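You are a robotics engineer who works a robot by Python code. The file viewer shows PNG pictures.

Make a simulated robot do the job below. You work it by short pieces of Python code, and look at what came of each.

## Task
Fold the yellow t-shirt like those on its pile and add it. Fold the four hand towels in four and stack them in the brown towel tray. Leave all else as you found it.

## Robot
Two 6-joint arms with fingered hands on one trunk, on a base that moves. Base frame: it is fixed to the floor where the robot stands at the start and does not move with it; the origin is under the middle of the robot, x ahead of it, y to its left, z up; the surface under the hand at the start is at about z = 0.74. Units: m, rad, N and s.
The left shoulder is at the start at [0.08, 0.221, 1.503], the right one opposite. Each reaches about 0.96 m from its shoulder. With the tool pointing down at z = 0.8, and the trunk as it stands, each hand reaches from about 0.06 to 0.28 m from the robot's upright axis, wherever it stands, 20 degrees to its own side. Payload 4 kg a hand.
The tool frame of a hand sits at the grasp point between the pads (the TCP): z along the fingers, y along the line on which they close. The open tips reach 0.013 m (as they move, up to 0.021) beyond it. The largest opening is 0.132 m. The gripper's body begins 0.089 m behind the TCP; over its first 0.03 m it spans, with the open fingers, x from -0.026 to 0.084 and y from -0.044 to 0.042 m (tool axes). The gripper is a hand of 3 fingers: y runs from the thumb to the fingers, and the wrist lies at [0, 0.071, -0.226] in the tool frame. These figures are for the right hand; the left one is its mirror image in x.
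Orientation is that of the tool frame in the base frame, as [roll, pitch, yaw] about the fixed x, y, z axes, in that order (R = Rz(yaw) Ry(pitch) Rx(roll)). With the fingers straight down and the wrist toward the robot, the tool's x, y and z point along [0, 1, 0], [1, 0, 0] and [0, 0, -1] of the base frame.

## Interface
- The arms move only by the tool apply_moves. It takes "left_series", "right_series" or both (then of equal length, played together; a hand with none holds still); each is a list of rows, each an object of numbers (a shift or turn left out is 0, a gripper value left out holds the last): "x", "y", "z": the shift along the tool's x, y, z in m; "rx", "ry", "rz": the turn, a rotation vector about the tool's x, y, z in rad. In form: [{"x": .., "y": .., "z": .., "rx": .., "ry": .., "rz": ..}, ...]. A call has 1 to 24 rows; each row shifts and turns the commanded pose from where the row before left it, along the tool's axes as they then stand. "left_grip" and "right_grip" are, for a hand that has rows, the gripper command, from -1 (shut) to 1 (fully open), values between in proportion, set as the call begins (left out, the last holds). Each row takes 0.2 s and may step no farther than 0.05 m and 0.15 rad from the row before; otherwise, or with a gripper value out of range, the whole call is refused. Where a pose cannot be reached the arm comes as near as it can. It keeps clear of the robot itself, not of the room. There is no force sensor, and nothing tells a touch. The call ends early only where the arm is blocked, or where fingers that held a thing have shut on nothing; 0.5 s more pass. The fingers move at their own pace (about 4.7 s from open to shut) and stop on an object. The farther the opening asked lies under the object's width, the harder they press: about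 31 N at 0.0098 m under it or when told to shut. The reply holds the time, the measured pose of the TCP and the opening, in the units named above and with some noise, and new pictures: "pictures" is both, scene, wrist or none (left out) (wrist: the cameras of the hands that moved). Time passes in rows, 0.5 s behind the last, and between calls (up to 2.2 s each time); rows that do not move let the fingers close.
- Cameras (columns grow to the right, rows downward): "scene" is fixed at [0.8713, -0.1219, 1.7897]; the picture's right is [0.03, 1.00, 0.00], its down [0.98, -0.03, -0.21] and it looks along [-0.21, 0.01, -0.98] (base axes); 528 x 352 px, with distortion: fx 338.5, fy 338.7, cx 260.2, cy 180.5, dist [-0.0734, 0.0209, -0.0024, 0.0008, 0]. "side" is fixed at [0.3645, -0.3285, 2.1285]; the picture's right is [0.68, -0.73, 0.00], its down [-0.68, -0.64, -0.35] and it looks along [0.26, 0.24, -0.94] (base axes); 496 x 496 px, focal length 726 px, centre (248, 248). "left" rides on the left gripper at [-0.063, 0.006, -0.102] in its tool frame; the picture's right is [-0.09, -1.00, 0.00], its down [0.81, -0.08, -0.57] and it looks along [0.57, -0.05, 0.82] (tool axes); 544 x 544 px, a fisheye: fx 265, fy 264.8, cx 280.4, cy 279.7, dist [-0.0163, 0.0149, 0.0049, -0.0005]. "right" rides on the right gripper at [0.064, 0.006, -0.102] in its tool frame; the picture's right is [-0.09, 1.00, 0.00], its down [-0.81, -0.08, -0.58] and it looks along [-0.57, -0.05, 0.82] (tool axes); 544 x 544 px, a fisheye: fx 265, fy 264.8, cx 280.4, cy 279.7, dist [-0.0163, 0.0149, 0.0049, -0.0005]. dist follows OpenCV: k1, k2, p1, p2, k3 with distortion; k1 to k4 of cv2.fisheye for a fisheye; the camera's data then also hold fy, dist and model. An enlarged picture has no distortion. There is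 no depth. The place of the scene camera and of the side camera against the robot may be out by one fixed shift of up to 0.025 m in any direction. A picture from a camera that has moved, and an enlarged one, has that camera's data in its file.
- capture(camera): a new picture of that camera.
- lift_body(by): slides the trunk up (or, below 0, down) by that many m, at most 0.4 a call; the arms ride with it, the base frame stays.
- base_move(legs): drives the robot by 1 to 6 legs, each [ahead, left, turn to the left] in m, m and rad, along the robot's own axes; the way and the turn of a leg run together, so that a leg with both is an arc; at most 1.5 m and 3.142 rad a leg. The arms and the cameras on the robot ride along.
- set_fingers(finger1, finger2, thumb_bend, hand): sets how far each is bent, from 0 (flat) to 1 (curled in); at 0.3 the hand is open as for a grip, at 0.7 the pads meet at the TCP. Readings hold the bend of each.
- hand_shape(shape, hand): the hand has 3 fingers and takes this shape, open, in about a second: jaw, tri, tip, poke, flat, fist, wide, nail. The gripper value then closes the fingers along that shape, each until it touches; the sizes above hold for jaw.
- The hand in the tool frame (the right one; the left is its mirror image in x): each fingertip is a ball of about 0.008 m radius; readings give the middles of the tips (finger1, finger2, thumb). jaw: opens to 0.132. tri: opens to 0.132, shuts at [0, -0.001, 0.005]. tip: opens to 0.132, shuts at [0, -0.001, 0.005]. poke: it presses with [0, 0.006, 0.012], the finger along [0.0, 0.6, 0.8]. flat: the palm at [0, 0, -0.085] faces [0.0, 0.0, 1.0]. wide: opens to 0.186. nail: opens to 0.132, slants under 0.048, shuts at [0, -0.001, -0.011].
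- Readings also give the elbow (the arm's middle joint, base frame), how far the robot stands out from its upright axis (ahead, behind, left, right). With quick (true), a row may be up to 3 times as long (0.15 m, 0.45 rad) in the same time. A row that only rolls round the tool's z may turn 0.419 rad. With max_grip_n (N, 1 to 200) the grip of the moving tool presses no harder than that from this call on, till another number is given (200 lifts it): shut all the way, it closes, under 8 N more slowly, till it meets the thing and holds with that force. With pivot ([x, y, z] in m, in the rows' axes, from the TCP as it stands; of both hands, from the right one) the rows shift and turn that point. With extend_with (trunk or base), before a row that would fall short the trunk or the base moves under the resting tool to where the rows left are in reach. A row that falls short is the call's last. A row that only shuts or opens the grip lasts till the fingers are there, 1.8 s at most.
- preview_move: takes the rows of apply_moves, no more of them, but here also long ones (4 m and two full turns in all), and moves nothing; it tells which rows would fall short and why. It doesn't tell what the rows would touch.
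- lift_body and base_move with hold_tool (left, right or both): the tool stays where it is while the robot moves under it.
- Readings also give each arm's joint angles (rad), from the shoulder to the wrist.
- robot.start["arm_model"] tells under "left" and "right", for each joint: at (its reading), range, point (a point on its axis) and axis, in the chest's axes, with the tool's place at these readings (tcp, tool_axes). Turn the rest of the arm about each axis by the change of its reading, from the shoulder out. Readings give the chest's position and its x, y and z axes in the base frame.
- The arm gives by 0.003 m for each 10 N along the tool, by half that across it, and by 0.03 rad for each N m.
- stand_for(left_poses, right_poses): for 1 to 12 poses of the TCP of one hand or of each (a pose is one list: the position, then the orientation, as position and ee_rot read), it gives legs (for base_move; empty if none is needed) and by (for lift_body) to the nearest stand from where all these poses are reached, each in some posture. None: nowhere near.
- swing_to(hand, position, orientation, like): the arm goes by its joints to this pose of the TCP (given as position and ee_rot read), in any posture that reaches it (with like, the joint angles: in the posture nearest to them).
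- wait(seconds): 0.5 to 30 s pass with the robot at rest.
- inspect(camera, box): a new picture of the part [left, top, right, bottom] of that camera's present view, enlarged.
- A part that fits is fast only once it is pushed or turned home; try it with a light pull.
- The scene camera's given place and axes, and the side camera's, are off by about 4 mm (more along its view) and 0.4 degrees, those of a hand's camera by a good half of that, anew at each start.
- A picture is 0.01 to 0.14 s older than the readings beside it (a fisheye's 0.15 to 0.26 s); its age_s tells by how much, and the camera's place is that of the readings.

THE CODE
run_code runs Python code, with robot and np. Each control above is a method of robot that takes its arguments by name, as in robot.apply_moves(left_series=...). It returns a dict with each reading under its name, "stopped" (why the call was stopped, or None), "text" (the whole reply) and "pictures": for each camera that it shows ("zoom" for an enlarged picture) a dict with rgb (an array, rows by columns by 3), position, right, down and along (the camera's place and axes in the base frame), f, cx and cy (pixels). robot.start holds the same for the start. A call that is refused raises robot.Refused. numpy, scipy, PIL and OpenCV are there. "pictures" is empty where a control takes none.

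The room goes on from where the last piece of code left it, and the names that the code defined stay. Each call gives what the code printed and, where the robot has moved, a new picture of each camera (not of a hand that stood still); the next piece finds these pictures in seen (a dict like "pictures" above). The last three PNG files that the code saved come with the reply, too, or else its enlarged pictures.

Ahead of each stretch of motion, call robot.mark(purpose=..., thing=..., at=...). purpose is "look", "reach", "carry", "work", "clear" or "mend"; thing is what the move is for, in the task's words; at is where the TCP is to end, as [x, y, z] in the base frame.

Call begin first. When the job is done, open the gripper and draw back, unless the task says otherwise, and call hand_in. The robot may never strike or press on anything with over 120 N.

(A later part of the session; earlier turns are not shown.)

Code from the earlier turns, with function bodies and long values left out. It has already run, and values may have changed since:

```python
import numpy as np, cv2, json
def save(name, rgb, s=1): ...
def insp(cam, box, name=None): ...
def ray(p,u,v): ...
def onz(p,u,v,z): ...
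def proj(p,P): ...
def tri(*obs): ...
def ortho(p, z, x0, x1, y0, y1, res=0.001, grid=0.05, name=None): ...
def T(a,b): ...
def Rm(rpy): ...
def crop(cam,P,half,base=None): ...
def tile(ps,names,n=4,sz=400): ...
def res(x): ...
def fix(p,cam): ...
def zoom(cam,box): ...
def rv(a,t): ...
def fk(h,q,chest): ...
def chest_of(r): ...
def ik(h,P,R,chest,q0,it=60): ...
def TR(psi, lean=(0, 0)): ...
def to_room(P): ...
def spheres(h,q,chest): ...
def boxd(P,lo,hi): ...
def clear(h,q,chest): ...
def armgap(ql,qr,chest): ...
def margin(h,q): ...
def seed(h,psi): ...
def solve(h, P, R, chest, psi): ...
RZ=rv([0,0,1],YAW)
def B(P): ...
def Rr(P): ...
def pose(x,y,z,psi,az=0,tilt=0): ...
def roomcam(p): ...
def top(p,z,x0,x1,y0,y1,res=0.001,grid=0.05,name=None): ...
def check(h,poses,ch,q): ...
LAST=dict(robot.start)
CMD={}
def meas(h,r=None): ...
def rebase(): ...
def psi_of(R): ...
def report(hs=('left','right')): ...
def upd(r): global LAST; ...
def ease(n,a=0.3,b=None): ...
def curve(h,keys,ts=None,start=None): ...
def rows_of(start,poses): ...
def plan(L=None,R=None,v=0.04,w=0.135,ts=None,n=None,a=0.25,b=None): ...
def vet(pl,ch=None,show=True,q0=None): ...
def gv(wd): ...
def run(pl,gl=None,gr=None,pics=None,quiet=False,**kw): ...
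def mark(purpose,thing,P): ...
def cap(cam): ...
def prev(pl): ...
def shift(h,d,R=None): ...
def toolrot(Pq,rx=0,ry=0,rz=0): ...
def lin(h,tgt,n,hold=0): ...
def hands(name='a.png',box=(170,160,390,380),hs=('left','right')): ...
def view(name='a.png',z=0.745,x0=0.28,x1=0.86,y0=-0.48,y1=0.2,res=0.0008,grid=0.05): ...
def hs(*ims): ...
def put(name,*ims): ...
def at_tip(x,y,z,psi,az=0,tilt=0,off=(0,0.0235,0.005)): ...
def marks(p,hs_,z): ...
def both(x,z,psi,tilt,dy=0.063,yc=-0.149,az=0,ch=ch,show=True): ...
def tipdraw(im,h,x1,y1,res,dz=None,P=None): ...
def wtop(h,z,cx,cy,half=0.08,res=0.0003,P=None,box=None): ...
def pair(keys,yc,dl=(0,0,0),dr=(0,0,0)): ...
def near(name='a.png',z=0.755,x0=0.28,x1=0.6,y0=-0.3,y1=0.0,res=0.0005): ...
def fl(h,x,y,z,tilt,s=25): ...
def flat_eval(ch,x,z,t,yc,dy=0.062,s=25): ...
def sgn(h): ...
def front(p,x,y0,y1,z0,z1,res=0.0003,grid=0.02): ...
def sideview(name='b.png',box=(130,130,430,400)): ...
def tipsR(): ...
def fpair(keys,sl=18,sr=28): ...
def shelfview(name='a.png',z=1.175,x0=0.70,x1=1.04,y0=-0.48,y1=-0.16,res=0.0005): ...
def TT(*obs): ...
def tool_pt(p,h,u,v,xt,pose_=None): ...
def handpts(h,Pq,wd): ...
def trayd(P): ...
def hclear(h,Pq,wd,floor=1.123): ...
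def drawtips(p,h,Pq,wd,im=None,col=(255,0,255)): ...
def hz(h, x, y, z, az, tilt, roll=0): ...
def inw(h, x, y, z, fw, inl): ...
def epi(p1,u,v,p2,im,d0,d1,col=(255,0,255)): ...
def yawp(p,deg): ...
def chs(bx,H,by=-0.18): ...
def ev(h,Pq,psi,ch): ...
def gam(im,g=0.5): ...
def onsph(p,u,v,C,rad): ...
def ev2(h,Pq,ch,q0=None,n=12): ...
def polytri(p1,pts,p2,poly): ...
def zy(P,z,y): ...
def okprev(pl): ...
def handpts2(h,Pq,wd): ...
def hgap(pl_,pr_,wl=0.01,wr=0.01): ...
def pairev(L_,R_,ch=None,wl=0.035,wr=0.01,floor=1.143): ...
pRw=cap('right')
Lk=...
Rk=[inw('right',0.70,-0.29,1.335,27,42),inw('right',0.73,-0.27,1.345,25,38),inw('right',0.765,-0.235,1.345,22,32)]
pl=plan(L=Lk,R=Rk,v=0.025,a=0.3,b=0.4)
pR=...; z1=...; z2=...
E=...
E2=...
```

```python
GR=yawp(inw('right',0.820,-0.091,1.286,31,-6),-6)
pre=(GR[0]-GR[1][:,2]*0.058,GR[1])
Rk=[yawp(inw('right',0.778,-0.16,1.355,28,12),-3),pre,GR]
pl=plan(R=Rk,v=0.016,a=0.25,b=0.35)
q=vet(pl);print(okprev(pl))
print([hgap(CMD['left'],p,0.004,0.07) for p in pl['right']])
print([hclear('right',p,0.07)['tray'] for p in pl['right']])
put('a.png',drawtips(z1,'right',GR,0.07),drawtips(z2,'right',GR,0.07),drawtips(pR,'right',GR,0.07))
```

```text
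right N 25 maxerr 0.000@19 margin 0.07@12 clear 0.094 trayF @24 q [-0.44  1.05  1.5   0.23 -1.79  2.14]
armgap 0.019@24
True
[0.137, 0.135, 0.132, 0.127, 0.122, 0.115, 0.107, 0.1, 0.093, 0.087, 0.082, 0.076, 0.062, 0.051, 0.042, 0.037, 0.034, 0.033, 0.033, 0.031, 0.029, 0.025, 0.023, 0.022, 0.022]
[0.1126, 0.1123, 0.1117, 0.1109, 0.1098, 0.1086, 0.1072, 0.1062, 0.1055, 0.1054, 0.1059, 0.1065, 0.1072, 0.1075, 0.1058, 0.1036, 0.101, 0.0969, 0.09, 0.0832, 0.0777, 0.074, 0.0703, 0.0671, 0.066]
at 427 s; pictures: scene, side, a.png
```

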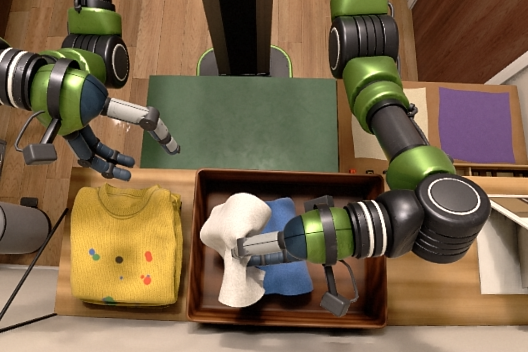

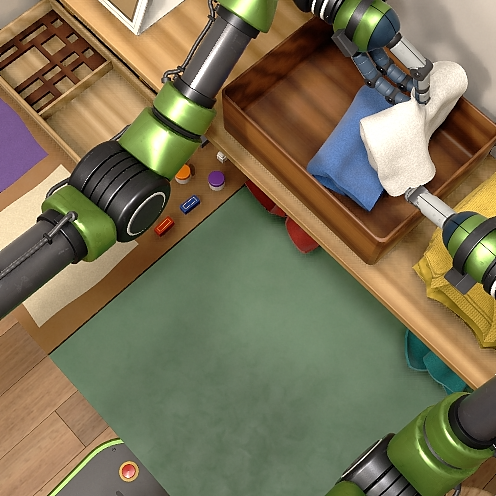

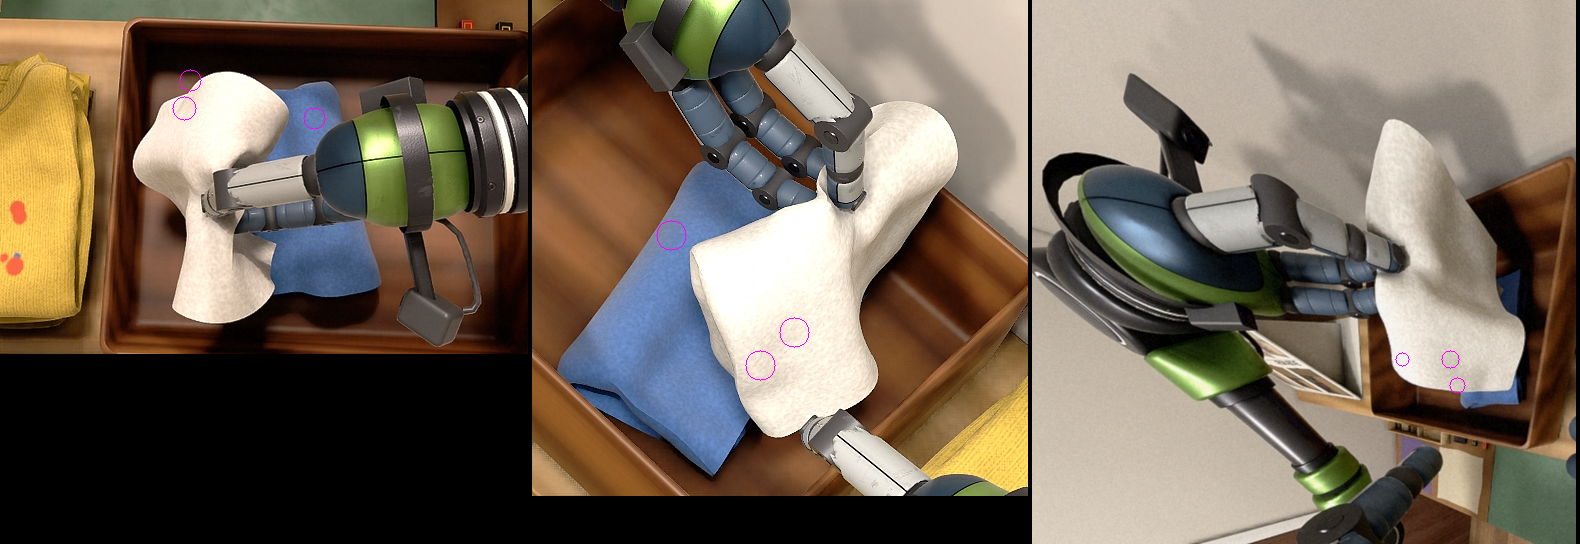

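```python
ch=chest_of(LAST)
def ev3(h,keys,ch,n=10):
    q=np.array(LAST[h+'_joint angles'],float);st_=CMD[h];mm=9
    for k in keys:
        ps=curve(h,[k],start=st_)(np.arange(1,n+1)/n);c=check(h,ps,ch,q);q,e=c[-1];st_=k;mm=min(mm,min(margin(h,x[0]) for x in c))
    return 'e%.3f m%.2f (path %.2f) c%.3f q%s'%(e,margin(h,q),mm,clear(h,q,ch)[0],np.round(q[3:],2))
mid=hz('right',0.60,-0.30,1.1,35,75,0)
for az,tl,ro in[(65,110,0),(65,125,0),(70,125,-20),(55,125,0),(65,135,0),(65,125,25)]:
    print('std',az,tl,ro,ev3('right',[mid,hz('right',0.66,-0.2,1.0,az,tl,ro)],ch))
for az,tl,ro in[(20,120,-150),(20,120,150),(0,120,170),(30,120,-170)]:
    print('roll',az,tl,ro,ev3('right',[mid,hz('right',0.62,-0.25,1.0,az,100,ro/2),hz('right',0.67,-0.14,1.0,az,tl,ro)],ch))
midL=inw('left',0.62,-0.1,1.3,30,50)
for psi,az,tl in[(0,0,70),(0,0,55),(-15,-15,70),(10,-20,65),(-10,-40,60),(-20,-60,55)]:
    print('left',psi,az,tl,ev3('left',[midL,pose(0.63,-0.12,1.14,psi,az,tl)],ch))
```

```text
std 65 110 0 e0.000 m0.05 (path 0.05) c0.111 q[ 1.23  1.8  -1.96 -0.29]
std 65 125 0 e0.017 m0.00 (path 0.00) c0.062 q[ 0.93  1.91 -2.01 -0.6 ]
std 70 125 -20 e0.000 m0.02 (path 0.02) c0.080 q[ 1.    1.74 -1.99 -0.85]
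std 55 125 0 e0.000 m0.14 (path 0.14) c0.062 q[ 1.09  1.97 -1.87 -0.63]
std 65 135 0 e0.059 m0.00 (path 0.00) c0.032 q[ 0.63  1.94 -2.01 -0.87]
std 65 125 25 e0.071 m0.00 (path 0.00) c0.038 q[ 0.75  2.15 -2.01 -0.25]
roll 20 120 -150 e0.000 m0.99 (path 0.20) c0.107 q[ 1.53 -1.77 -1.02  0.93]
roll 20 120 150 e0.395 m0.00 (path 0.00) c-0.034 q[ 0.87  2.86 -1.72  0.74]
roll 0 120 170 e0.575 m0.00 (path 0.00) c-0.079 q[ 0.69  2.86 -1.95  1.03]
roll 30 120 -170 e0.000 m0.80 (path 0.20) c0.090 q[ 1.47 -2.06 -0.98  0.91]
left 0 0 70 e0.043 m0.00 (path 0.00) c0.123 q[ 2.41 -0.32 -2.01  0.33]
left 0 0 55 e0.204 m0.00 (path 0.00) c0.110 q[ 2.41 -0.23 -2.01  0.31]
left -15 -15 70 e0.032 m0.00 (path 0.00) c0.124 q[ 2.46 -0.09 -2.01  0.09]
left 10 -20 65 e0.039 m0.00 (path 0.00) c0.113 q[ 2.44  0.44 -2.01  0.56]
left -10 -40 60 e0.131 m0.00 (path 0.00) c0.082 q[ 2.34  0.75 -2.01  0.35]
left -20 -60 55 e0.205 m0.00 (path 0.00) c0.059 q[ 2.14  1.09 -2.01  0.35]
at 427 s; pictures: none, as the robot has not moved
```

```python
Lk=[yawp(inw('left',0.83,-0.09,1.395,10,50),6),yawp(inw('left',0.70,-0.09,1.39,14,52),8),yawp(inw('left',0.615,-0.11,1.28,12,50),14),yawp(inw('left',0.61,-0.12,1.165,8,45),18)]
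Rk=[inw('right',0.67,-0.30,1.32,35,42),hz('right',0.60,-0.34,1.12,35,78,-10),hz('right',0.585,-0.27,0.97,28,102,-95),hz('right',0.60,-0.17,0.945,22,118,-170)]
pl=plan(L=Lk,R=Rk,v=0.035,w=0.145,ts=[0.6,1.6,2.9,4.1],a=0.15,b=0.2)
q=vet(pl);print(okprev(pl))
print([hgap(a,b,0.004,0.04) for a,b in zip(pl['left'],pl['right'])][::3])
```

```text
left N 41 maxerr 0.000@29 margin 0.28@31 clear 0.058 trayF @0 q [ 0.02  0.24  2.27  1.31 -1.49  2.4 ]
right N 41 maxerr 0.000@1 margin 0.09@14 clear 0.042 table @40 q [-0.79 -0.18  1.42 -1.97 -1.3   0.89]
armgap 0.175@40
right hand would fall short: row 13, 14, 15, 16, 17, 18, 19, 20, 21, 22, 23, 24 (row 13: the arm would meet the robot's body; short by 0.012 m and 0.087 rad; another posture of the arm reaches the last pose; with extend_with the robot looks for a place from which the rows are in reach)
left fingertips at the last pose, as now bent (base frame): [[0.616, -0.149, 1.161], [0.593, -0.153, 1.157], [0.606, -0.162, 1.171]]
right fingertips at the last pose, as now bent (base frame): [[0.582, -0.155, 0.945], [0.573, -0.163, 0.966], [0.612, -0.238, 0.941]]
False
[0.145, 0.173, 0.222, 0.252, 0.294, 0.342, 0.351, 0.339, 0.312, 0.282, 0.249, 0.212, 0.188, 0.178]
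at 427 s; pictures: scene, side
```

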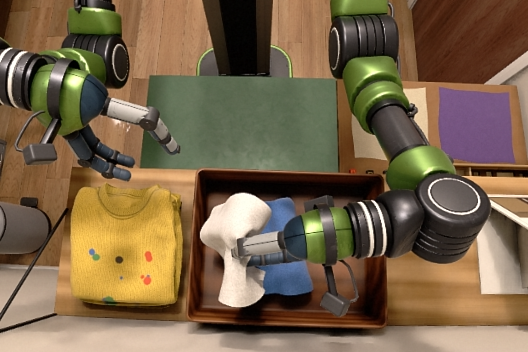

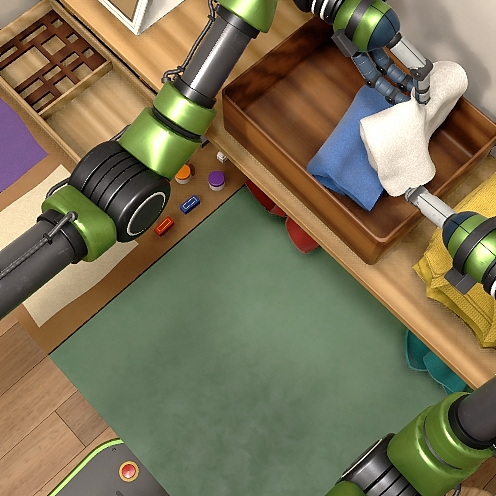

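```python
Lk=[yawp(inw('left',0.83,-0.10,1.395,10,50),6),yawp(inw('left',0.70,-0.14,1.39,14,52),6),yawp(inw('left',0.615,-0.21,1.28,12,50),10),yawp(inw('left',0.61,-0.25,1.165,8,45),14)]
Rk=[inw('right',0.68,-0.32,1.33,35,42),hz('right',0.645,-0.42,1.13,35,78,-10),hz('right',0.645,-0.40,0.985,30,102,-90),hz('right',0.63,-0.305,0.95,22,118,-165)]
pl=plan(L=Lk,R=Rk,v=0.035,w=0.145,ts=[0.6,1.6,2.9,4.1],a=0.15,b=0.2)
q=vet(pl);print(okprev(pl))
print([hgap(a,b,0.004,0.04) for a,b in zip(pl['left'],pl['right'])][::3])
```

```text
left N 40 maxerr 0.000@33 margin 0.34@28 clear 0.058 trayF @0 q [-0.32  0.3   2.19  1.09 -1.33  2.43]
right N 40 maxerr 0.004@14 margin 0.00@14 clear 0.055 table @39 q [-0.27 -0.33  1.57 -2.25 -0.82  1.22]
armgap 0.188@0
right hand would fall short: row 18, 19, 20, 21, 22, 23, 24 (row 18: the arm would meet the robot's body; short by 0.008 m and 0.122 rad; another posture of the arm reaches the last pose; with extend_with the robot looks for a place from which the rows are in reach)
left fingertips at the last pose, as now bent (base frame): [[0.61, -0.28, 1.161], [0.587, -0.282, 1.157], [0.599, -0.292, 1.171]]
right fingertips at the last pose, as now bent (base frame): [[0.604, -0.292, 0.953], [0.595, -0.301, 0.974], [0.636, -0.373, 0.943]]
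False
[0.145, 0.174, 0.224, 0.257, 0.305, 0.349, 0.341, 0.332, 0.309, 0.277, 0.241, 0.203, 0.18, 0.172]
at 427 s; pictures: scene, side
```

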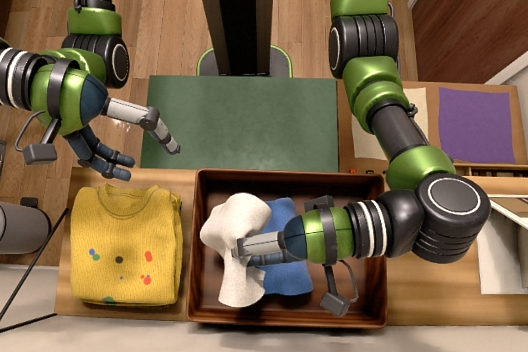

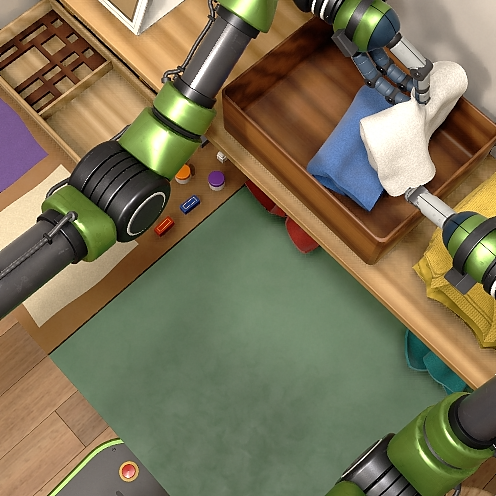

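```python
def pv(pl):
    N=len(next(iter(pl.values())));idx=np.unique(np.linspace(0,N-1,min(N,24)).round().astype(int))
    t=robot.preview_move(**{h+'_series':rows_of(CMD[h],[pl[h][i] for i in idx]) for h in pl})['text']
    return 'ok' if t.startswith('every row') else ' / '.join(l[:150] for l in t.split('\n') if 'fall short' in l)
for yw,az,ro,y0 in[(35,45,-160,-0.25),(30,40,-150,-0.28),(40,55,-155,-0.22),(25,35,-150,-0.31)]:
    Lk=[yawp(inw('left',0.83,-0.10,1.395,10,50),6),yawp(inw('left',0.70,-0.14,1.39,16,52),10),yawp(inw('left',0.625,y0+0.03,1.28,16,50),yw*0.7),yawp(inw('left',0.625,y0,1.165,14,45),yw)]
    Rk=[inw('right',0.68,-0.32,1.33,35,42),hz('right',0.64,-0.42,1.12,30,75,-10),hz('right',0.68,-0.39,0.98,35,98,-80),hz('right',0.675,y0-0.015,0.965,az,116,ro)]
    pl=plan(L=Lk,R=Rk,v=0.035,w=0.145,ts=[0.6,1.6,2.9,4.1],a=0.15,b=0.2)
    print(yw,az,ro,y0,pv(pl));vet(pl)
```

```text
35 45 -160 -0.25 right hand would fall short: row 21, 22, 23, 24 (row 21: joint 6 at its end (1 is at the shoulder); short by 0.006 m and 0.052 rad; another posture of
left N 43 maxerr 0.000@3 margin 0.21@30 clear 0.058 trayF @0 q [-0.49  0.2   2.32  0.56 -1.12  2.58]
right N 43 maxerr 0.279@42 margin 0.00@37 clear 0.062 table @42 q [ 0.03 -0.17  1.44  2.86 -0.45 -3.  ]
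armgap 0.188@0
30 40 -150 -0.28 right hand would fall short: row 23, 24 (row 23: joint 6 at its end (1 is at the shoulder); short by 0.009 m and 0.087 rad; another posture of the arm
left N 43 maxerr 0.000@36 margin 0.27@29 clear 0.058 trayF @0 q [-0.52  0.25  2.26  0.63 -1.12  2.54]
right N 43 maxerr 0.184@42 margin 0.00@38 clear 0.085 table @42 q [ 0.07 -0.24  1.58  2.68 -0.3  -3.  ]
armgap 0.188@0
40 55 -155 -0.22 right hand would fall short: row 23, 24 (row 23: joint 6 at its end (1 is at the shoulder); short by 0.011 m and 0.07 rad; another posture of the arm 
left N 43 maxerr 0.000@3 margin 0.15@31 clear 0.058 trayF @0 q [-0.46  0.17  2.38  0.5  -1.12  2.62]
right N 43 maxerr 0.100@42 margin 0.00@39 clear 0.085 table @42 q [ 0.01 -0.16  1.53  2.35 -0.42 -3.  ]
armgap 0.188@0
25 35 -150 -0.31 right hand would fall short: row 23, 24 (row 23: joint 6 at its end (1 is at the shoulder); short by 0.008 m and 0.105 rad; another posture of the arm
left N 43 maxerr 0.000@3 margin 0.33@28 clear 0.058 trayF @0 q [-0.54  0.29  2.19  0.7  -1.12  2.49]
right N 43 maxerr 0.225@42 margin 0.00@38 clear 0.080 table @42 q [ 0.13 -0.25  1.56  2.82 -0.32 -3.  ]
armgap 0.188@0
at 427 s; pictures: scene, side
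```

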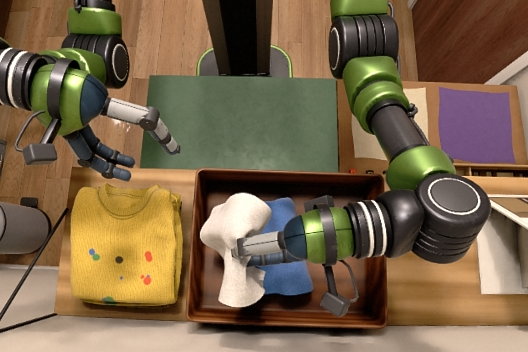

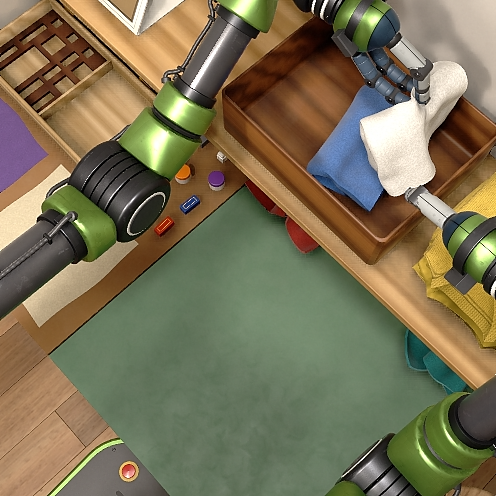

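```python
import inspect as _ins
report()
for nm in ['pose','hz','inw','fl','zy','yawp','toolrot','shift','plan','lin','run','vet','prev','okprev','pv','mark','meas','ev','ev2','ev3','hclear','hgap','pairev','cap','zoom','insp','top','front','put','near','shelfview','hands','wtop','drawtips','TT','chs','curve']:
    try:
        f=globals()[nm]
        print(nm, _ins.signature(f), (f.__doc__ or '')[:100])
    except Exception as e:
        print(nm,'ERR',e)
s=cap('scene'); d=cap('side')
put('a.png', s['rgb'], d['rgb'])
```

```text
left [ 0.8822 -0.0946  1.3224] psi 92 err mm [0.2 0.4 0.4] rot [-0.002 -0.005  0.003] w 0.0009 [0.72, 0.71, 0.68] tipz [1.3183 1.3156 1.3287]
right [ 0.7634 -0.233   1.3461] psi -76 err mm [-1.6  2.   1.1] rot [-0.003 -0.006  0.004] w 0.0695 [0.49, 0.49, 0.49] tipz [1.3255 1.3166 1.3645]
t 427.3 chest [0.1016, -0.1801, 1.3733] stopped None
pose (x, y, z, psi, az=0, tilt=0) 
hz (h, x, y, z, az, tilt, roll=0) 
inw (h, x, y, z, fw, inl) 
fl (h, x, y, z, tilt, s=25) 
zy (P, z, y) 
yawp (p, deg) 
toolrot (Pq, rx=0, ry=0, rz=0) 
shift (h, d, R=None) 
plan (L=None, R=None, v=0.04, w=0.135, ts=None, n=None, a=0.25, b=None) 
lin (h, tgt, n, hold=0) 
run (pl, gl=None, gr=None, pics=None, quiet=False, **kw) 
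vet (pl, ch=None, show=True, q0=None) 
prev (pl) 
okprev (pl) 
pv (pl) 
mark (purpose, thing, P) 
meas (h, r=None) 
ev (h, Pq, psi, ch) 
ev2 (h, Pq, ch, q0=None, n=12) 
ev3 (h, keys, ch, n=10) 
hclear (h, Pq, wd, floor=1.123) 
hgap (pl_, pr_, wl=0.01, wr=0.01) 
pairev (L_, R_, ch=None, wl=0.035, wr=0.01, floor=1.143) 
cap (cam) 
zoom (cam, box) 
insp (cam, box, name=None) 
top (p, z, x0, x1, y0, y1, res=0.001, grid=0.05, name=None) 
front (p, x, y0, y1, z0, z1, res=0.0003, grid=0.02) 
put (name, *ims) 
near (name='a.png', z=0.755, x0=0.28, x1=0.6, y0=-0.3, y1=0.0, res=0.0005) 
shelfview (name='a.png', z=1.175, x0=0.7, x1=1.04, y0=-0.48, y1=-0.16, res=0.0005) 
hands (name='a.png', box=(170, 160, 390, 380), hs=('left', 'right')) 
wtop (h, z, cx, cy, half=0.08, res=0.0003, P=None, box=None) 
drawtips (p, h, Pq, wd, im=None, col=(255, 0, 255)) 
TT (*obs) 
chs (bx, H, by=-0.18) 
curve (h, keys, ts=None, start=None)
at 427 s; pictures: a.png
```

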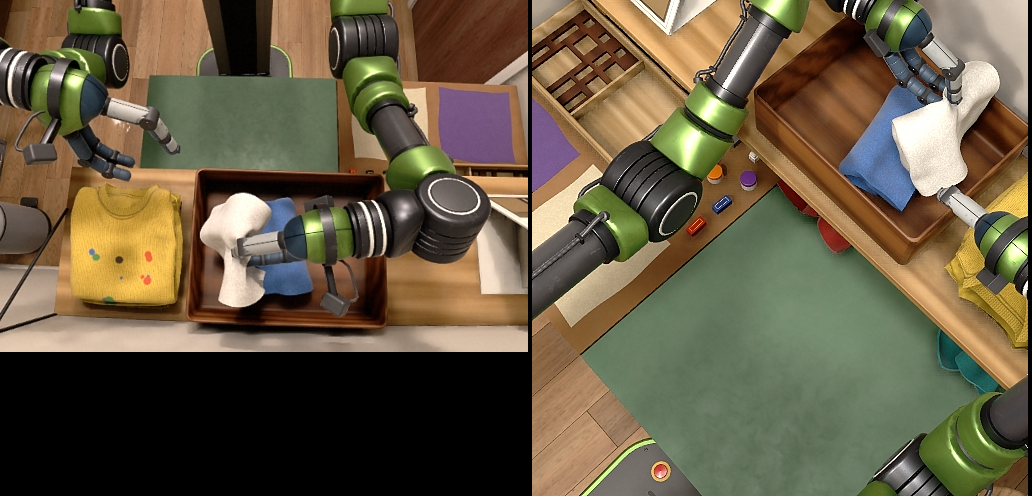

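```python
z1=zoom('scene',[180,170,330,320]); z2=zoom('side',[320,40,480,220])
pr=cap('right'); plf=cap('left')
put('a.png', z1['rgb'], z2['rgb'])
put('b.png', pr['rgb'], plf['rgb'])
print(CMD)
```

```text
{'left': (array([ 0.8761, -0.139 ,  1.322 ]), array([[-0.9922,  0.0046,  0.1246],
       [-0.0892,  0.6722, -0.7349],
       [-0.0872, -0.7403, -0.6666]])), 'right': (array([ 0.7523, -0.2729,  1.345 ]), array([[ 0.926 ,  0.1559,  0.3438],
       [-0.0463, -0.8569,  0.5134],
       [ 0.3746, -0.4913, -0.7863]]))}
at 427 s; pictures: a.png, b.png
```

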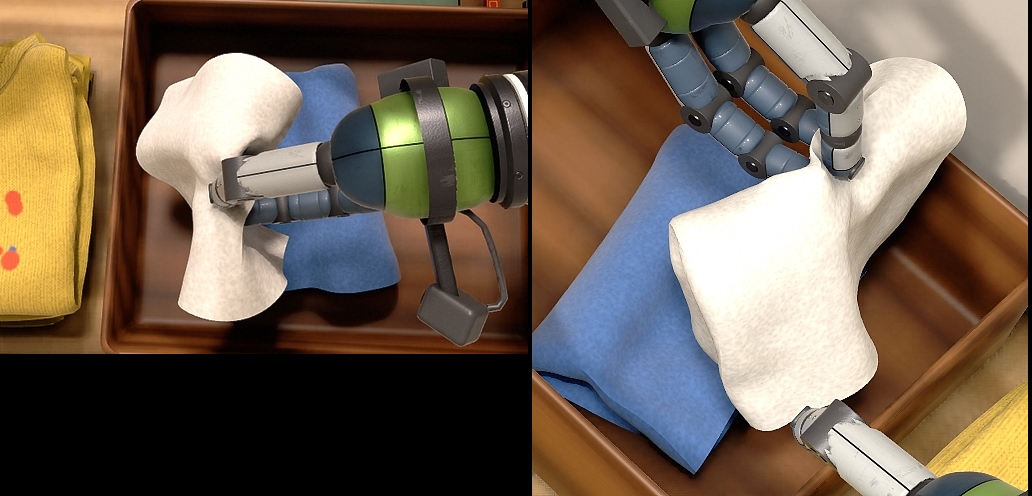

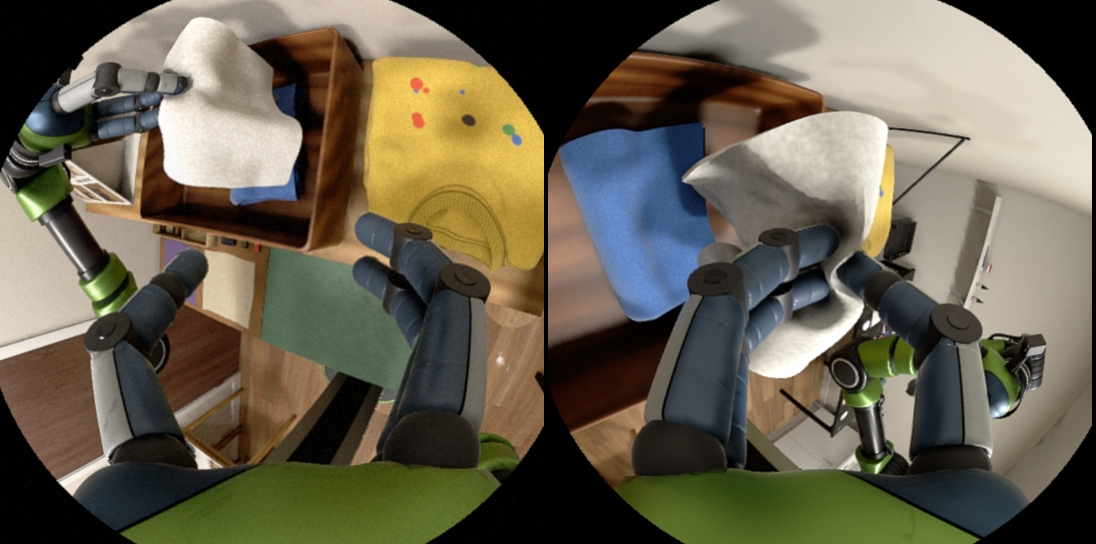

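```python
Lk=[yawp(inw('left',0.85,-0.095,1.39,8,48),6), inw('left',0.72,-0.11,1.395,20,35), pose(0.61,-0.15,1.31,45,-30,35), pose(0.575,-0.17,1.19,5,-15,35)]
Rk=[inw('right',0.72,-0.28,1.35,28,32), inw('right',0.64,-0.34,1.29,45,35), hz('right',0.58,-0.37,1.16,40,75), hz('right',0.555,-0.34,1.04,55,100)]
pl=plan(L=Lk,R=Rk,ts=[1,2.2,3.6,5])
Q=vet(pl);print(pv(pl))
print([hgap(a,b,0.01,0.05) for a,b in zip(pl['left'],pl['right'])])
for az,tilt in[(55,100),(70,100),(80,105),(60,120),(80,125)]:
    print(az,tilt,ev3('right',Rk+[hz('right',0.60,-0.24,1.05,az,tilt)],chest_of(LAST)))
```

```text
left N 31 maxerr 0.335@30 margin 0.00@16 clear 0.058 trayF @0 q [-0.38  0.8   2.25  1.33 -2.01  1.67]
right N 31 maxerr 0.066@30 margin 0.00@20 clear 0.133 shelf @0 q [ 0.6  -0.12  1.81  1.82 -2.01  0.13]
armgap 0.187@0
left hand would fall short: row 14, 15, 16, 17, 18, 19, 20, 21, 22, 23, 24 (row 14: joint 5 at its end (1 is at the shoulder); short by 0.025 m and 0. / right hand would fall short: row 17, 18, 19, 20, 21, 22, 23, 24 (row 17: joint 5 at its end (1 is at the shoulder); short by 0.018 m and 0.07 rad; the
[0.141, 0.143, 0.147, 0.152, 0.157, 0.164, 0.171, 0.18, 0.187, 0.193, 0.197, 0.202, 0.207, 0.212, 0.217, 0.219, 0.22, 0.22, 0.22, 0.219, 0.219, 0.217, 0.213, 0.209, 0.204, 0.199, 0.195, 0.192, 0.189, 0.188, 0.187]
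55 100 e0.000 m0.16 (path 0.00) c0.125 q[ 1.83  1.76 -1.85  0.09]
70 100 e0.037 m0.00 (path 0.00) c0.095 q[ 1.65  1.81 -2.01  0.13]
80 105 e0.101 m0.00 (path 0.00) c0.066 q[ 1.45  1.88 -2.01  0.07]
60 120 e0.000 m0.05 (path 0.00) c0.126 q[ 1.52  1.97 -1.96 -0.26]
80 125 e0.117 m0.00 (path 0.00) c0.085 q[ 1.18  2.03 -2.01 -0.24]
at 427 s; pictures: scene, side
```

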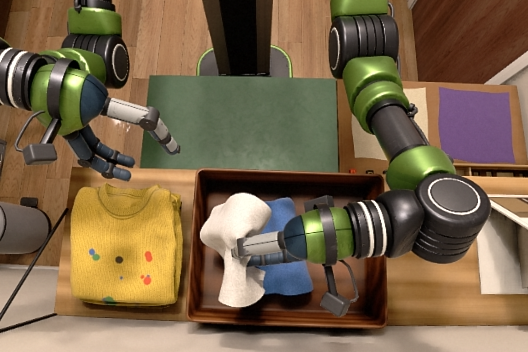

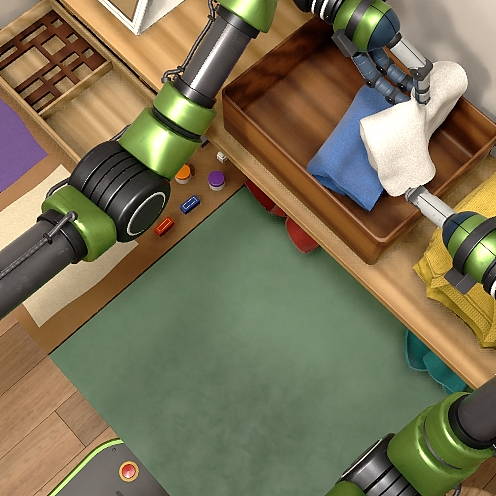

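```python
ch=chest_of(LAST)
base=[yawp(inw('left',0.85,-0.095,1.39,8,48),6), inw('left',0.72,-0.11,1.395,20,35)]
for x,z in[(0.6,1.19),(0.64,1.15),(0.6,1.10)]:
  for psi,az,tilt in[(0,0,0),(0,-90,20),(0,-90,40),(20,-90,20),(40,-90,30),(40,-130,30),(55,-125,45),(20,-110,20)]:
    print(x,z,psi,az,tilt,ev3('left',base+[pose(x,-0.17,z,psi,az,tilt)],ch,n=6))
```

```text
0.6 1.19 0 0 0 e0.350 m0.00 (path 0.00) c0.096 q[ 1.41  1.62 -2.01  1.86]
0.6 1.19 0 -90 20 e0.273 m0.00 (path 0.00) c0.099 q[ 1.64  1.74 -2.01  1.69]
0.6 1.19 0 -90 40 e0.197 m0.00 (path 0.00) c0.082 q[ 1.76  1.78 -2.01  1.42]
0.6 1.19 20 -90 20 e0.191 m0.00 (path 0.00) c0.095 q[ 1.74  1.68 -2.01  1.91]
0.6 1.19 40 -90 30 e0.076 m0.00 (path 0.00) c0.088 q[ 1.87  1.65 -2.01  2.01]
0.6 1.19 40 -130 30 e0.100 m0.00 (path 0.00) c0.055 q[ 1.57  1.79 -2.01  2.23]
0.6 1.19 55 -125 45 e0.004 m0.00 (path 0.00) c0.013 q[ 1.6   1.86 -2.01  2.33]
0.6 1.19 20 -110 20 e0.193 m0.00 (path 0.00) c0.086 q[ 1.62  1.74 -2.01  1.97]
0.64 1.15 0 0 0 e0.353 m0.00 (path 0.00) c0.076 q[ 1.37  1.23 -2.01  1.43]
0.64 1.15 0 -90 20 e0.281 m0.00 (path 0.00) c0.045 q[ 1.52  1.44 -2.01  1.34]
0.64 1.15 0 -90 40 e0.209 m0.00 (path 0.00) c0.011 q[ 1.61  1.57 -2.01  1.14]
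0.64 1.15 20 -90 20 e0.195 m0.00 (path 0.00) c0.019 q[ 1.59  1.47 -2.01  1.64]
0.64 1.15 40 -90 30 e0.079 m0.00 (path 0.00) c0.036 q[ 1.71  1.54 -2.01  1.81]
0.64 1.15 40 -130 30 e0.113 m0.00 (path 0.00) c0.010 q[ 1.37  1.65 -2.01  2.01]
0.64 1.15 55 -125 45 e0.022 m0.00 (path 0.00) c-0.023 q[ 1.39  1.78 -2.01  2.14]
0.64 1.15 20 -110 20 e0.201 m0.00 (path 0.00) c0.009 q[ 1.46  1.53 -2.01  1.69]
0.6 1.1 0 0 0 e0.349 m0.00 (path 0.00) c0.040 q[ 1.55  1.28 -2.01  1.5 ]
0.6 1.1 0 -90 20 e0.277 m0.00 (path 0.00) c0.016 q[ 1.69  1.43 -2.01  1.34]
0.6 1.1 0 -90 40 e0.207 m0.00 (path 0.00) c0.014 q[ 1.75  1.53 -2.01  1.1 ]
0.6 1.1 20 -90 20 e0.191 m0.00 (path 0.00) c0.042 q[ 1.75  1.44 -2.01  1.61]
0.6 1.1 40 -90 30 e0.076 m0.00 (path 0.00) c0.031 q[ 1.84  1.5  -2.01  1.76]
0.6 1.1 40 -130 30 e0.110 m0.00 (path 0.00) c-0.025 q[ 1.53  1.63 -2.01  1.99]
0.6 1.1 55 -125 45 e0.022 m0.00 (path 0.00) c-0.038 q[ 1.52  1.76 -2.01  2.11]
0.6 1.1 20 -110 20 e0.197 m0.00 (path 0.00) c0.025 q[ 1.62  1.51 -2.01  1.69]
at 427 s; pictures: none, as the robot has not moved
```

```python
a=insp('right',[140,0,340,200]); b=insp('left',[110,90,370,350])
put('a.png',a['rgb'],b['rgb'])
print(a['rgb'].shape)
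```

```text
(544, 544, 3)
at 427 s; pictures: a.png
```

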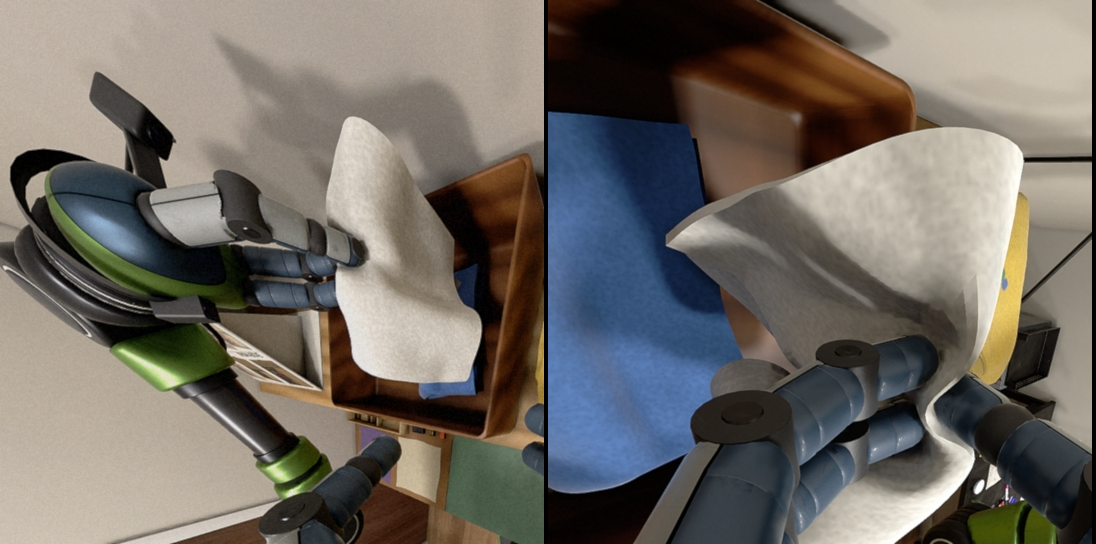

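```python
Lk=[yawp(inw('left',0.85,-0.095,1.39,8,48),6), inw('left',0.72,-0.11,1.395,18,48), inw('left',0.625,-0.14,1.31,25,48), inw('left',0.595,-0.16,1.19,25,48)]
for last in [hz('right',0.62,-0.28,1.0,74,120,-80),hz('right',0.62,-0.28,1.0,60,120,-80),hz('right',0.61,-0.28,1.0,50,115,-70)]:
    Rk=[inw('right',0.72,-0.28,1.35,28,32), inw('right',0.66,-0.35,1.28,45,35), hz('right',0.63,-0.36,1.15,40,80,-35), last]
    pl=plan(L=Lk,R=Rk,ts=[1,2.2,3.6,5])
    Q=vet(pl);print(pv(pl)); print(np.round(RZ.T@last[1],2))
    print(min(hgap(a,b,0.01,0.05) for a,b in zip(pl['left'],pl['right'])))
```

```text
left N 42 maxerr 0.000@33 margin 0.34@34 clear 0.058 trayF @0 q [-0.04  0.3   2.21  1.55 -1.59  2.07]
right N 42 maxerr 0.036@26 margin 0.00@23 clear 0.101 shelf @28 q [ 0.35  0.03  1.5   1.4  -1.69 -1.48]
armgap 0.187@0
right hand would fall short: row 14, 15, 16, 17 (row 14: joint 5 at its end (1 is at the shoulder); short by 0.005 m and 0.035 rad; another posture of
[[-0.97  0.03  0.24]
 [ 0.19 -0.52  0.83]
 [ 0.15  0.85  0.5 ]]
0.141
left N 42 maxerr 0.000@33 margin 0.34@34 clear 0.058 trayF @0 q [-0.04  0.3   2.21  1.55 -1.59  2.07]
right N 42 maxerr 0.036@26 margin 0.00@23 clear 0.104 shelf @28 q [ 0.34 -0.12  1.66  1.41 -1.45 -1.43]
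armgap 0.187@0
right hand would fall short: row 14, 15, 16, 17 (row 14: joint 5 at its end (1 is at the shoulder); short by 0.005 m and 0.035 rad; another posture of
[[-0.9  -0.1   0.43]
 [ 0.42 -0.51  0.75]
 [ 0.15  0.85  0.5 ]]
0.141
left N 42 maxerr 0.000@33 margin 0.34@34 clear 0.058 trayF @0 q [-0.04  0.3   2.21  1.55 -1.59  2.07]
right N 42 maxerr 0.036@26 margin 0.00@23 clear 0.105 shelf @28 q [ 0.34 -0.23  1.81  1.34 -1.39 -1.2 ]
armgap 0.187@0
right hand would fall short: row 15, 16, 17 (row 15: joint 5 at its end (1 is at the shoulder); short by 0.033 m and 0.279 rad; another posture of the
[[-0.81  0.01  0.58]
 [ 0.49 -0.52  0.69]
 [ 0.31  0.85  0.42]]
0.141
at 427 s; pictures: scene, side
```

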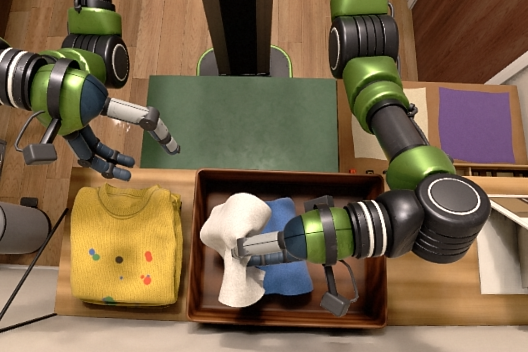

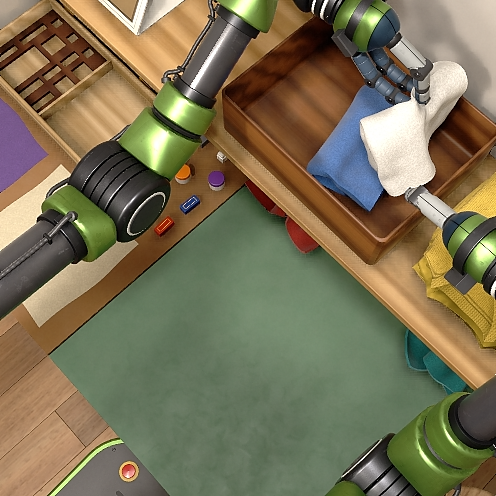

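```python
Rk0=[inw('right',0.72,-0.28,1.35,28,32), inw('right',0.66,-0.35,1.28,35,50)]
for az in(30,50,70,90):
  for tilt in(90,110,130):
    for roll in(45,70,90):
        last=hz('right',0.62,-0.26,1.03,az,tilt,roll)
        s=ev3('right',Rk0+[last],ch,n=8)
        if s.startswith('e0.000'): print(az,tilt,roll,s,np.round(-(RZ.T@last[1])[:,1],2))
```

```text
30 90 45 e0.000 m0.63 (path 0.17) c0.146 q[ 1.94  2.07 -1.19  0.49] [-0.35  0.61  0.71]
30 90 70 e0.000 m0.47 (path 0.17) c0.150 q[ 1.92  2.39 -1.01  0.59] [-0.17  0.3   0.94]
30 90 90 e0.000 m0.18 (path 0.17) c0.145 q[ 1.92  2.69 -0.85  0.61] [-0.  0.  1.]
30 110 45 e0.000 m0.48 (path 0.17) c0.101 q[ 1.64  2.38 -1.45  0.06] [-0.56  0.49  0.66]
30 110 70 e0.000 m0.17 (path 0.17) c0.091 q[ 1.6   2.69 -1.4   0.25] [-0.45  0.14  0.88]
30 130 45 e0.000 m0.21 (path 0.17) c0.045 q[ 1.28  2.56 -1.8  -0.27] [-0.75  0.39  0.54]
30 130 70 e0.000 m0.01 (path 0.01) c0.038 q[ 1.23  2.85 -1.84  0.04] [-0.69 -0.01  0.72]
50 90 45 e0.000 m0.40 (path 0.17) c0.117 q[ 1.78  2.05 -1.6   0.74] [-0.54  0.45  0.71]
50 90 70 e0.000 m0.62 (path 0.17) c0.115 q[ 1.78  2.23 -1.39  1.  ] [-0.26  0.22  0.94]
50 90 90 e0.000 m0.51 (path 0.17) c0.124 q[ 1.82  2.35 -1.17  1.19] [0. 0. 1.]
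50 110 45 e0.000 m0.23 (path 0.17) c0.100 q[ 1.49  2.32 -1.77  0.39] [-0.7   0.27  0.66]
50 110 70 e0.000 m0.30 (path 0.17) c0.089 q[ 1.48  2.56 -1.63  0.68] [-0.47 -0.03  0.88]
50 110 90 e0.000 m0.13 (path 0.13) c0.088 q[ 1.51  2.73 -1.46  0.89] [-0.22 -0.26  0.94]
50 130 70 e0.000 m0.03 (path 0.03) c0.037 q[ 1.12  2.82 -1.98  0.45] [-0.65 -0.24  0.72]
70 90 45 e0.000 m0.08 (path 0.08) c0.076 q[ 1.55  2.1  -1.93  0.9 ] [-0.66  0.24  0.71]
70 90 70 e0.000 m0.31 (path 0.17) c0.076 q[ 1.58  2.23 -1.7   1.24] [-0.32  0.12  0.94]
70 90 90 e0.000 m0.53 (path 0.17) c0.089 q[ 1.64  2.27 -1.48  1.5 ] [-0.  0.  1.]
70 110 70 e0.000 m0.14 (path 0.14) c0.088 q[ 1.29  2.53 -1.86  1.  ] [-0.43 -0.19  0.88]
70 110 90 e0.000 m0.23 (path 0.17) c0.086 q[ 1.35  2.63 -1.65  1.27] [-0.12 -0.32  0.94]
90 90 70 e0.000 m0.03 (path 0.03) c0.045 q[ 1.31  2.27 -1.98  1.4 ] [-0.34  0.    0.94]
90 90 90 e0.000 m0.25 (path 0.17) c0.065 q[ 1.39  2.28 -1.76  1.69] [-0.  0.  1.]
90 110 90 e0.000 m0.14 (path 0.14) c0.085 q[ 1.12  2.6  -1.87  1.55] [-0.   -0.34  0.94]
at 427 s; pictures: none, as the robot has not moved
```

```python
base=[yawp(inw('left',0.85,-0.095,1.39,8,48),6), yawp(inw('left',0.72,-0.11,1.395,10,48),20)]
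for x,y,z in[(0.64,-0.16,1.19),(0.64,-0.22,1.22)]:
  for th in(60,75,90,105,120):
    for inl in(48,65):
        p_=yawp(inw('left',x,y,z,0,inl),th)
        s=ev3('left',base+[p_],ch,n=6)
        print(x,y,z,th,inl,s, pv(plan(L=base+[p_]))[:90] if s.startswith('e0.000') else '')
```

```text
0.64 -0.16 1.19 60 48 e0.014 m0.00 (path 0.00) c0.108 q[ 2.47  0.19 -1.1   3.  ] 
0.64 -0.16 1.19 60 65 e0.000 m0.09 (path 0.09) c0.121 q[ 2.44  0.32 -0.58  2.91] ok
0.64 -0.16 1.19 75 48 e0.090 m0.00 (path 0.00) c0.110 q[ 2.46 -0.31 -1.12  3.  ] 
0.64 -0.16 1.19 75 65 e0.149 m0.00 (path 0.00) c0.127 q[ 2.45 -0.51 -0.65  3.  ] 
0.64 -0.16 1.19 90 48 e0.152 m0.00 (path 0.00) c0.115 q[ 2.38 -0.76 -1.22  3.  ] 
0.64 -0.16 1.19 90 65 e0.237 m0.00 (path 0.00) c0.140 q[ 2.37 -1.07 -0.88  3.  ] 
0.64 -0.16 1.19 105 48 e0.199 m0.00 (path 0.00) c0.120 q[ 2.23 -1.12 -1.34  3.  ] 
0.64 -0.16 1.19 105 65 e0.276 m0.00 (path 0.00) c0.145 q[ 2.19 -1.43 -1.1   3.  ] 
0.64 -0.16 1.19 120 48 e0.237 m0.00 (path 0.00) c0.122 q[ 2.04 -1.39 -1.48  3.  ] 
0.64 -0.16 1.19 120 65 e0.300 m0.00 (path 0.00) c0.143 q[ 1.97 -1.67 -1.3   3.  ] 
0.64 -0.22 1.22 60 48 e0.044 m0.00 (path 0.00) c0.117 q[ 2.41 -0.01 -1.17  3.  ] 
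0.64 -0.22 1.22 60 65 e0.045 m0.00 (path 0.00) c0.125 q[ 2.41 -0.01 -0.66  3.  ] 
0.64 -0.22 1.22 75 48 e0.104 m0.00 (path 0.00) c0.121 q[ 2.37 -0.47 -1.21  3.  ] 
0.64 -0.22 1.22 75 65 e0.165 m0.00 (path 0.00) c0.135 q[ 2.39 -0.68 -0.78  3.  ] 
0.64 -0.22 1.22 90 48 e0.157 m0.00 (path 0.00) c0.128 q[ 2.26 -0.88 -1.29  3.  ] 
0.64 -0.22 1.22 90 65 e0.230 m0.00 (path 0.00) c0.151 q[ 2.26 -1.15 -0.97  3.  ] 
0.64 -0.22 1.22 105 48 e0.202 m0.00 (path 0.00) c0.135 q[ 2.09 -1.21 -1.4   3.  ] 
0.64 -0.22 1.22 105 65 e0.269 m0.00 (path 0.00) c0.160 q[ 2.06 -1.49 -1.16  3.  ] 
0.64 -0.22 1.22 120 48 e0.243 m0.00 (path 0.00) c0.141 q[ 1.88 -1.46 -1.53  3.  ] 
0.64 -0.22 1.22 120 65 e0.299 m0.00 (path 0.00) c0.165 q[ 1.82 -1.72 -1.35  3.  ]
at 427 s; pictures: scene, side
```

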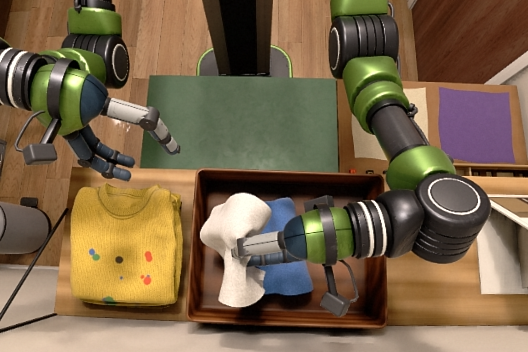

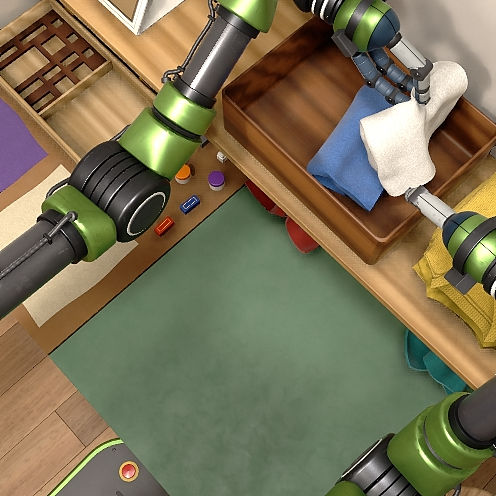

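```python
Lk=[yawp(inw('left',0.855,-0.095,1.39,8,48),6), inw('left',0.72,-0.11,1.397,18,48), inw('left',0.63,-0.13,1.34,35,42), inw('left',0.615,-0.14,1.21,72,32)]
Rk=[inw('right',0.73,-0.28,1.35,28,32), inw('right',0.675,-0.34,1.28,45,42), hz('right',0.635,-0.35,1.12,38,80,25), hz('right',0.585,-0.30,0.95,40,100,0)]
pl=plan(L=Lk,R=Rk,ts=[1,2.2,3.6,5.4])
Q=vet(pl);print(pv(pl))
print(min(hgap(a,b,0.01,0.05) for a,b in zip(pl['left'],pl['right'])))
print(np.round([Rr(p[0]) for p in pl['left']],3)[::2])
print(np.round([Rr(p[0]) for p in pl['right']],3)[::2])
```

```text
left N 25 maxerr 0.000@3 margin 0.11@21 clear 0.058 trayF @0 q [-0.09  0.07  2.45  1.24 -1.46  1.28]
right N 25 maxerr 0.000@3 margin 0.18@5 clear 0.093 shelf @14 q [ 0.43 -0.23  1.65  1.67 -1.8  -0.24]
armgap 0.188@0
ok
0.141
[[ 0.882 -0.095  1.324]
 [ 0.88  -0.094  1.342]
 [ 0.871 -0.094  1.372]
 [ 0.848 -0.095  1.391]
 [ 0.781 -0.102  1.396]
 [ 0.714 -0.111  1.397]
 [ 0.667 -0.12   1.38 ]
 [ 0.635 -0.128  1.35 ]
 [ 0.624 -0.133  1.318]
 [ 0.618 -0.137  1.278]
 [ 0.616 -0.139  1.242]
 [ 0.615 -0.14   1.218]
 [ 0.615 -0.14   1.21 ]]
[[ 0.764 -0.236  1.345]
 [ 0.759 -0.244  1.348]
 [ 0.746 -0.26   1.35 ]
 [ 0.725 -0.286  1.349]
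 [ 0.697 -0.321  1.32 ]
 [ 0.673 -0.341  1.275]
 [ 0.655 -0.346  1.212]
 [ 0.64  -0.35   1.14 ]
 [ 0.624 -0.347  1.08 ]
 [ 0.608 -0.334  1.024]
 [ 0.595 -0.317  0.982]
 [ 0.588 -0.304  0.958]
 [ 0.585 -0.3    0.95 ]]
at 427 s; pictures: scene, side
```

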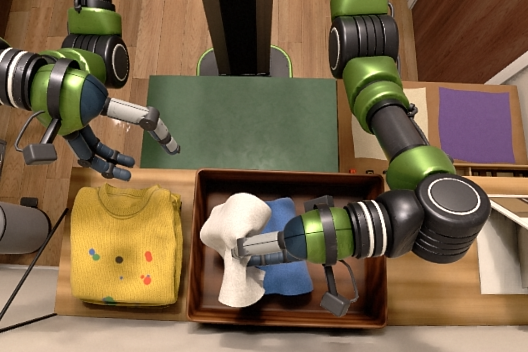

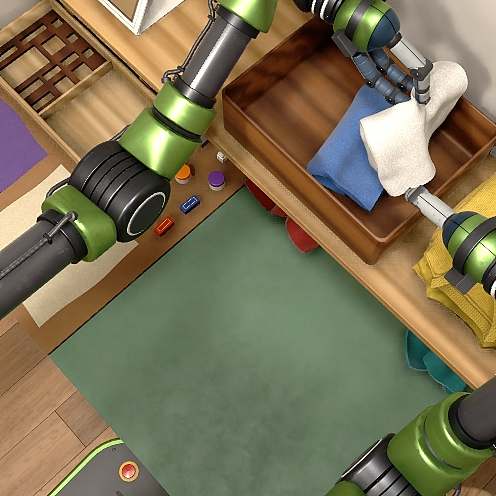

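```python
pl=plan(L=Lk,R=Rk,ts=[1,2.2,3.6,5.4],v=0.044,w=0.145)
print(len(pl['left']))
mark('mend','white hand towel',Lk[-1][0])
r=run(pl,gr=0.045)
```

```text
23
left [ 0.6153 -0.1403  1.2102] psi 59 err mm [ 0.3 -0.3  0.2] rot [-0.003 -0.002  0.003] w 0.0011 [0.72, 0.72, 0.68] tipz [1.2195 1.197  1.2114]
right [ 0.5842 -0.299   0.951 ] psi -50 err mm [-0.8  1.   1. ] rot [-0.002 -0.003  0.003] w 0.0443 [0.57, 0.57, 0.57] tipz [0.9644 0.9403 0.9512]
t 432.5 chest [0.098, -0.1804, 1.3733] stopped None
at 433 s; pictures: scene, right, left, side
```

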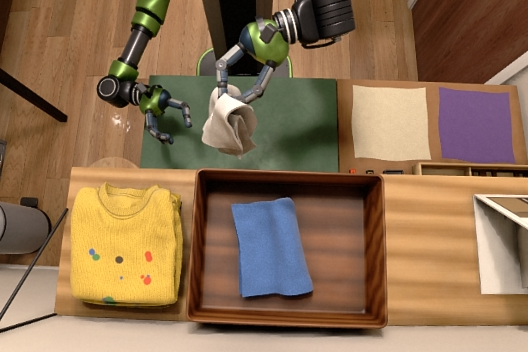

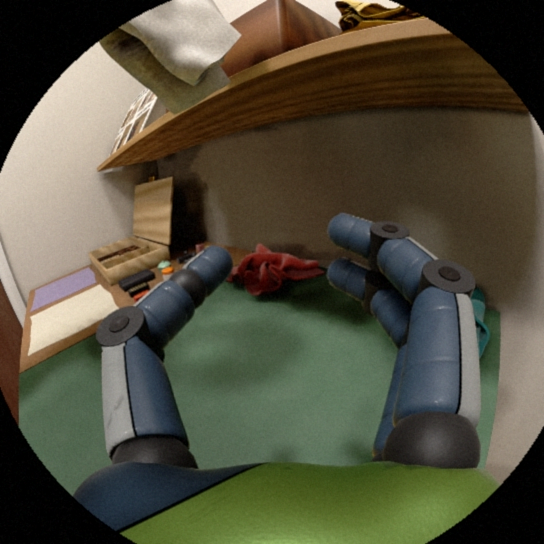

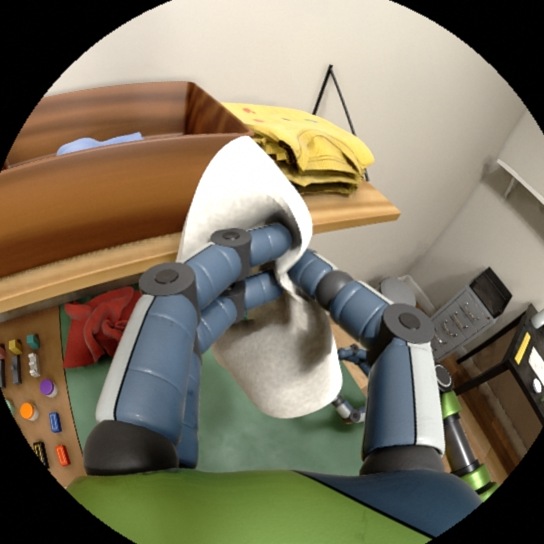

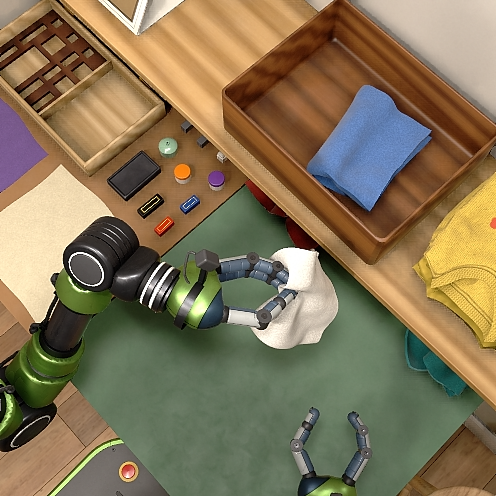

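```python
z1=zoom('scene',[190,75,275,160]); z2=zoom('side',[235,235,355,355]); a=insp('right',[90,0,270,150])
put('a.png',z1['rgb'],z2['rgb']); put('b.png',gam(a['rgb'],0.7))
print(z1['rgb'].shape,z2['rgb'].shape,a['rgb'].shape)
```

```text
(354, 528, 3) (496, 496, 3) (544, 544, 3)
at 433 s; pictures: a.png, b.png
```

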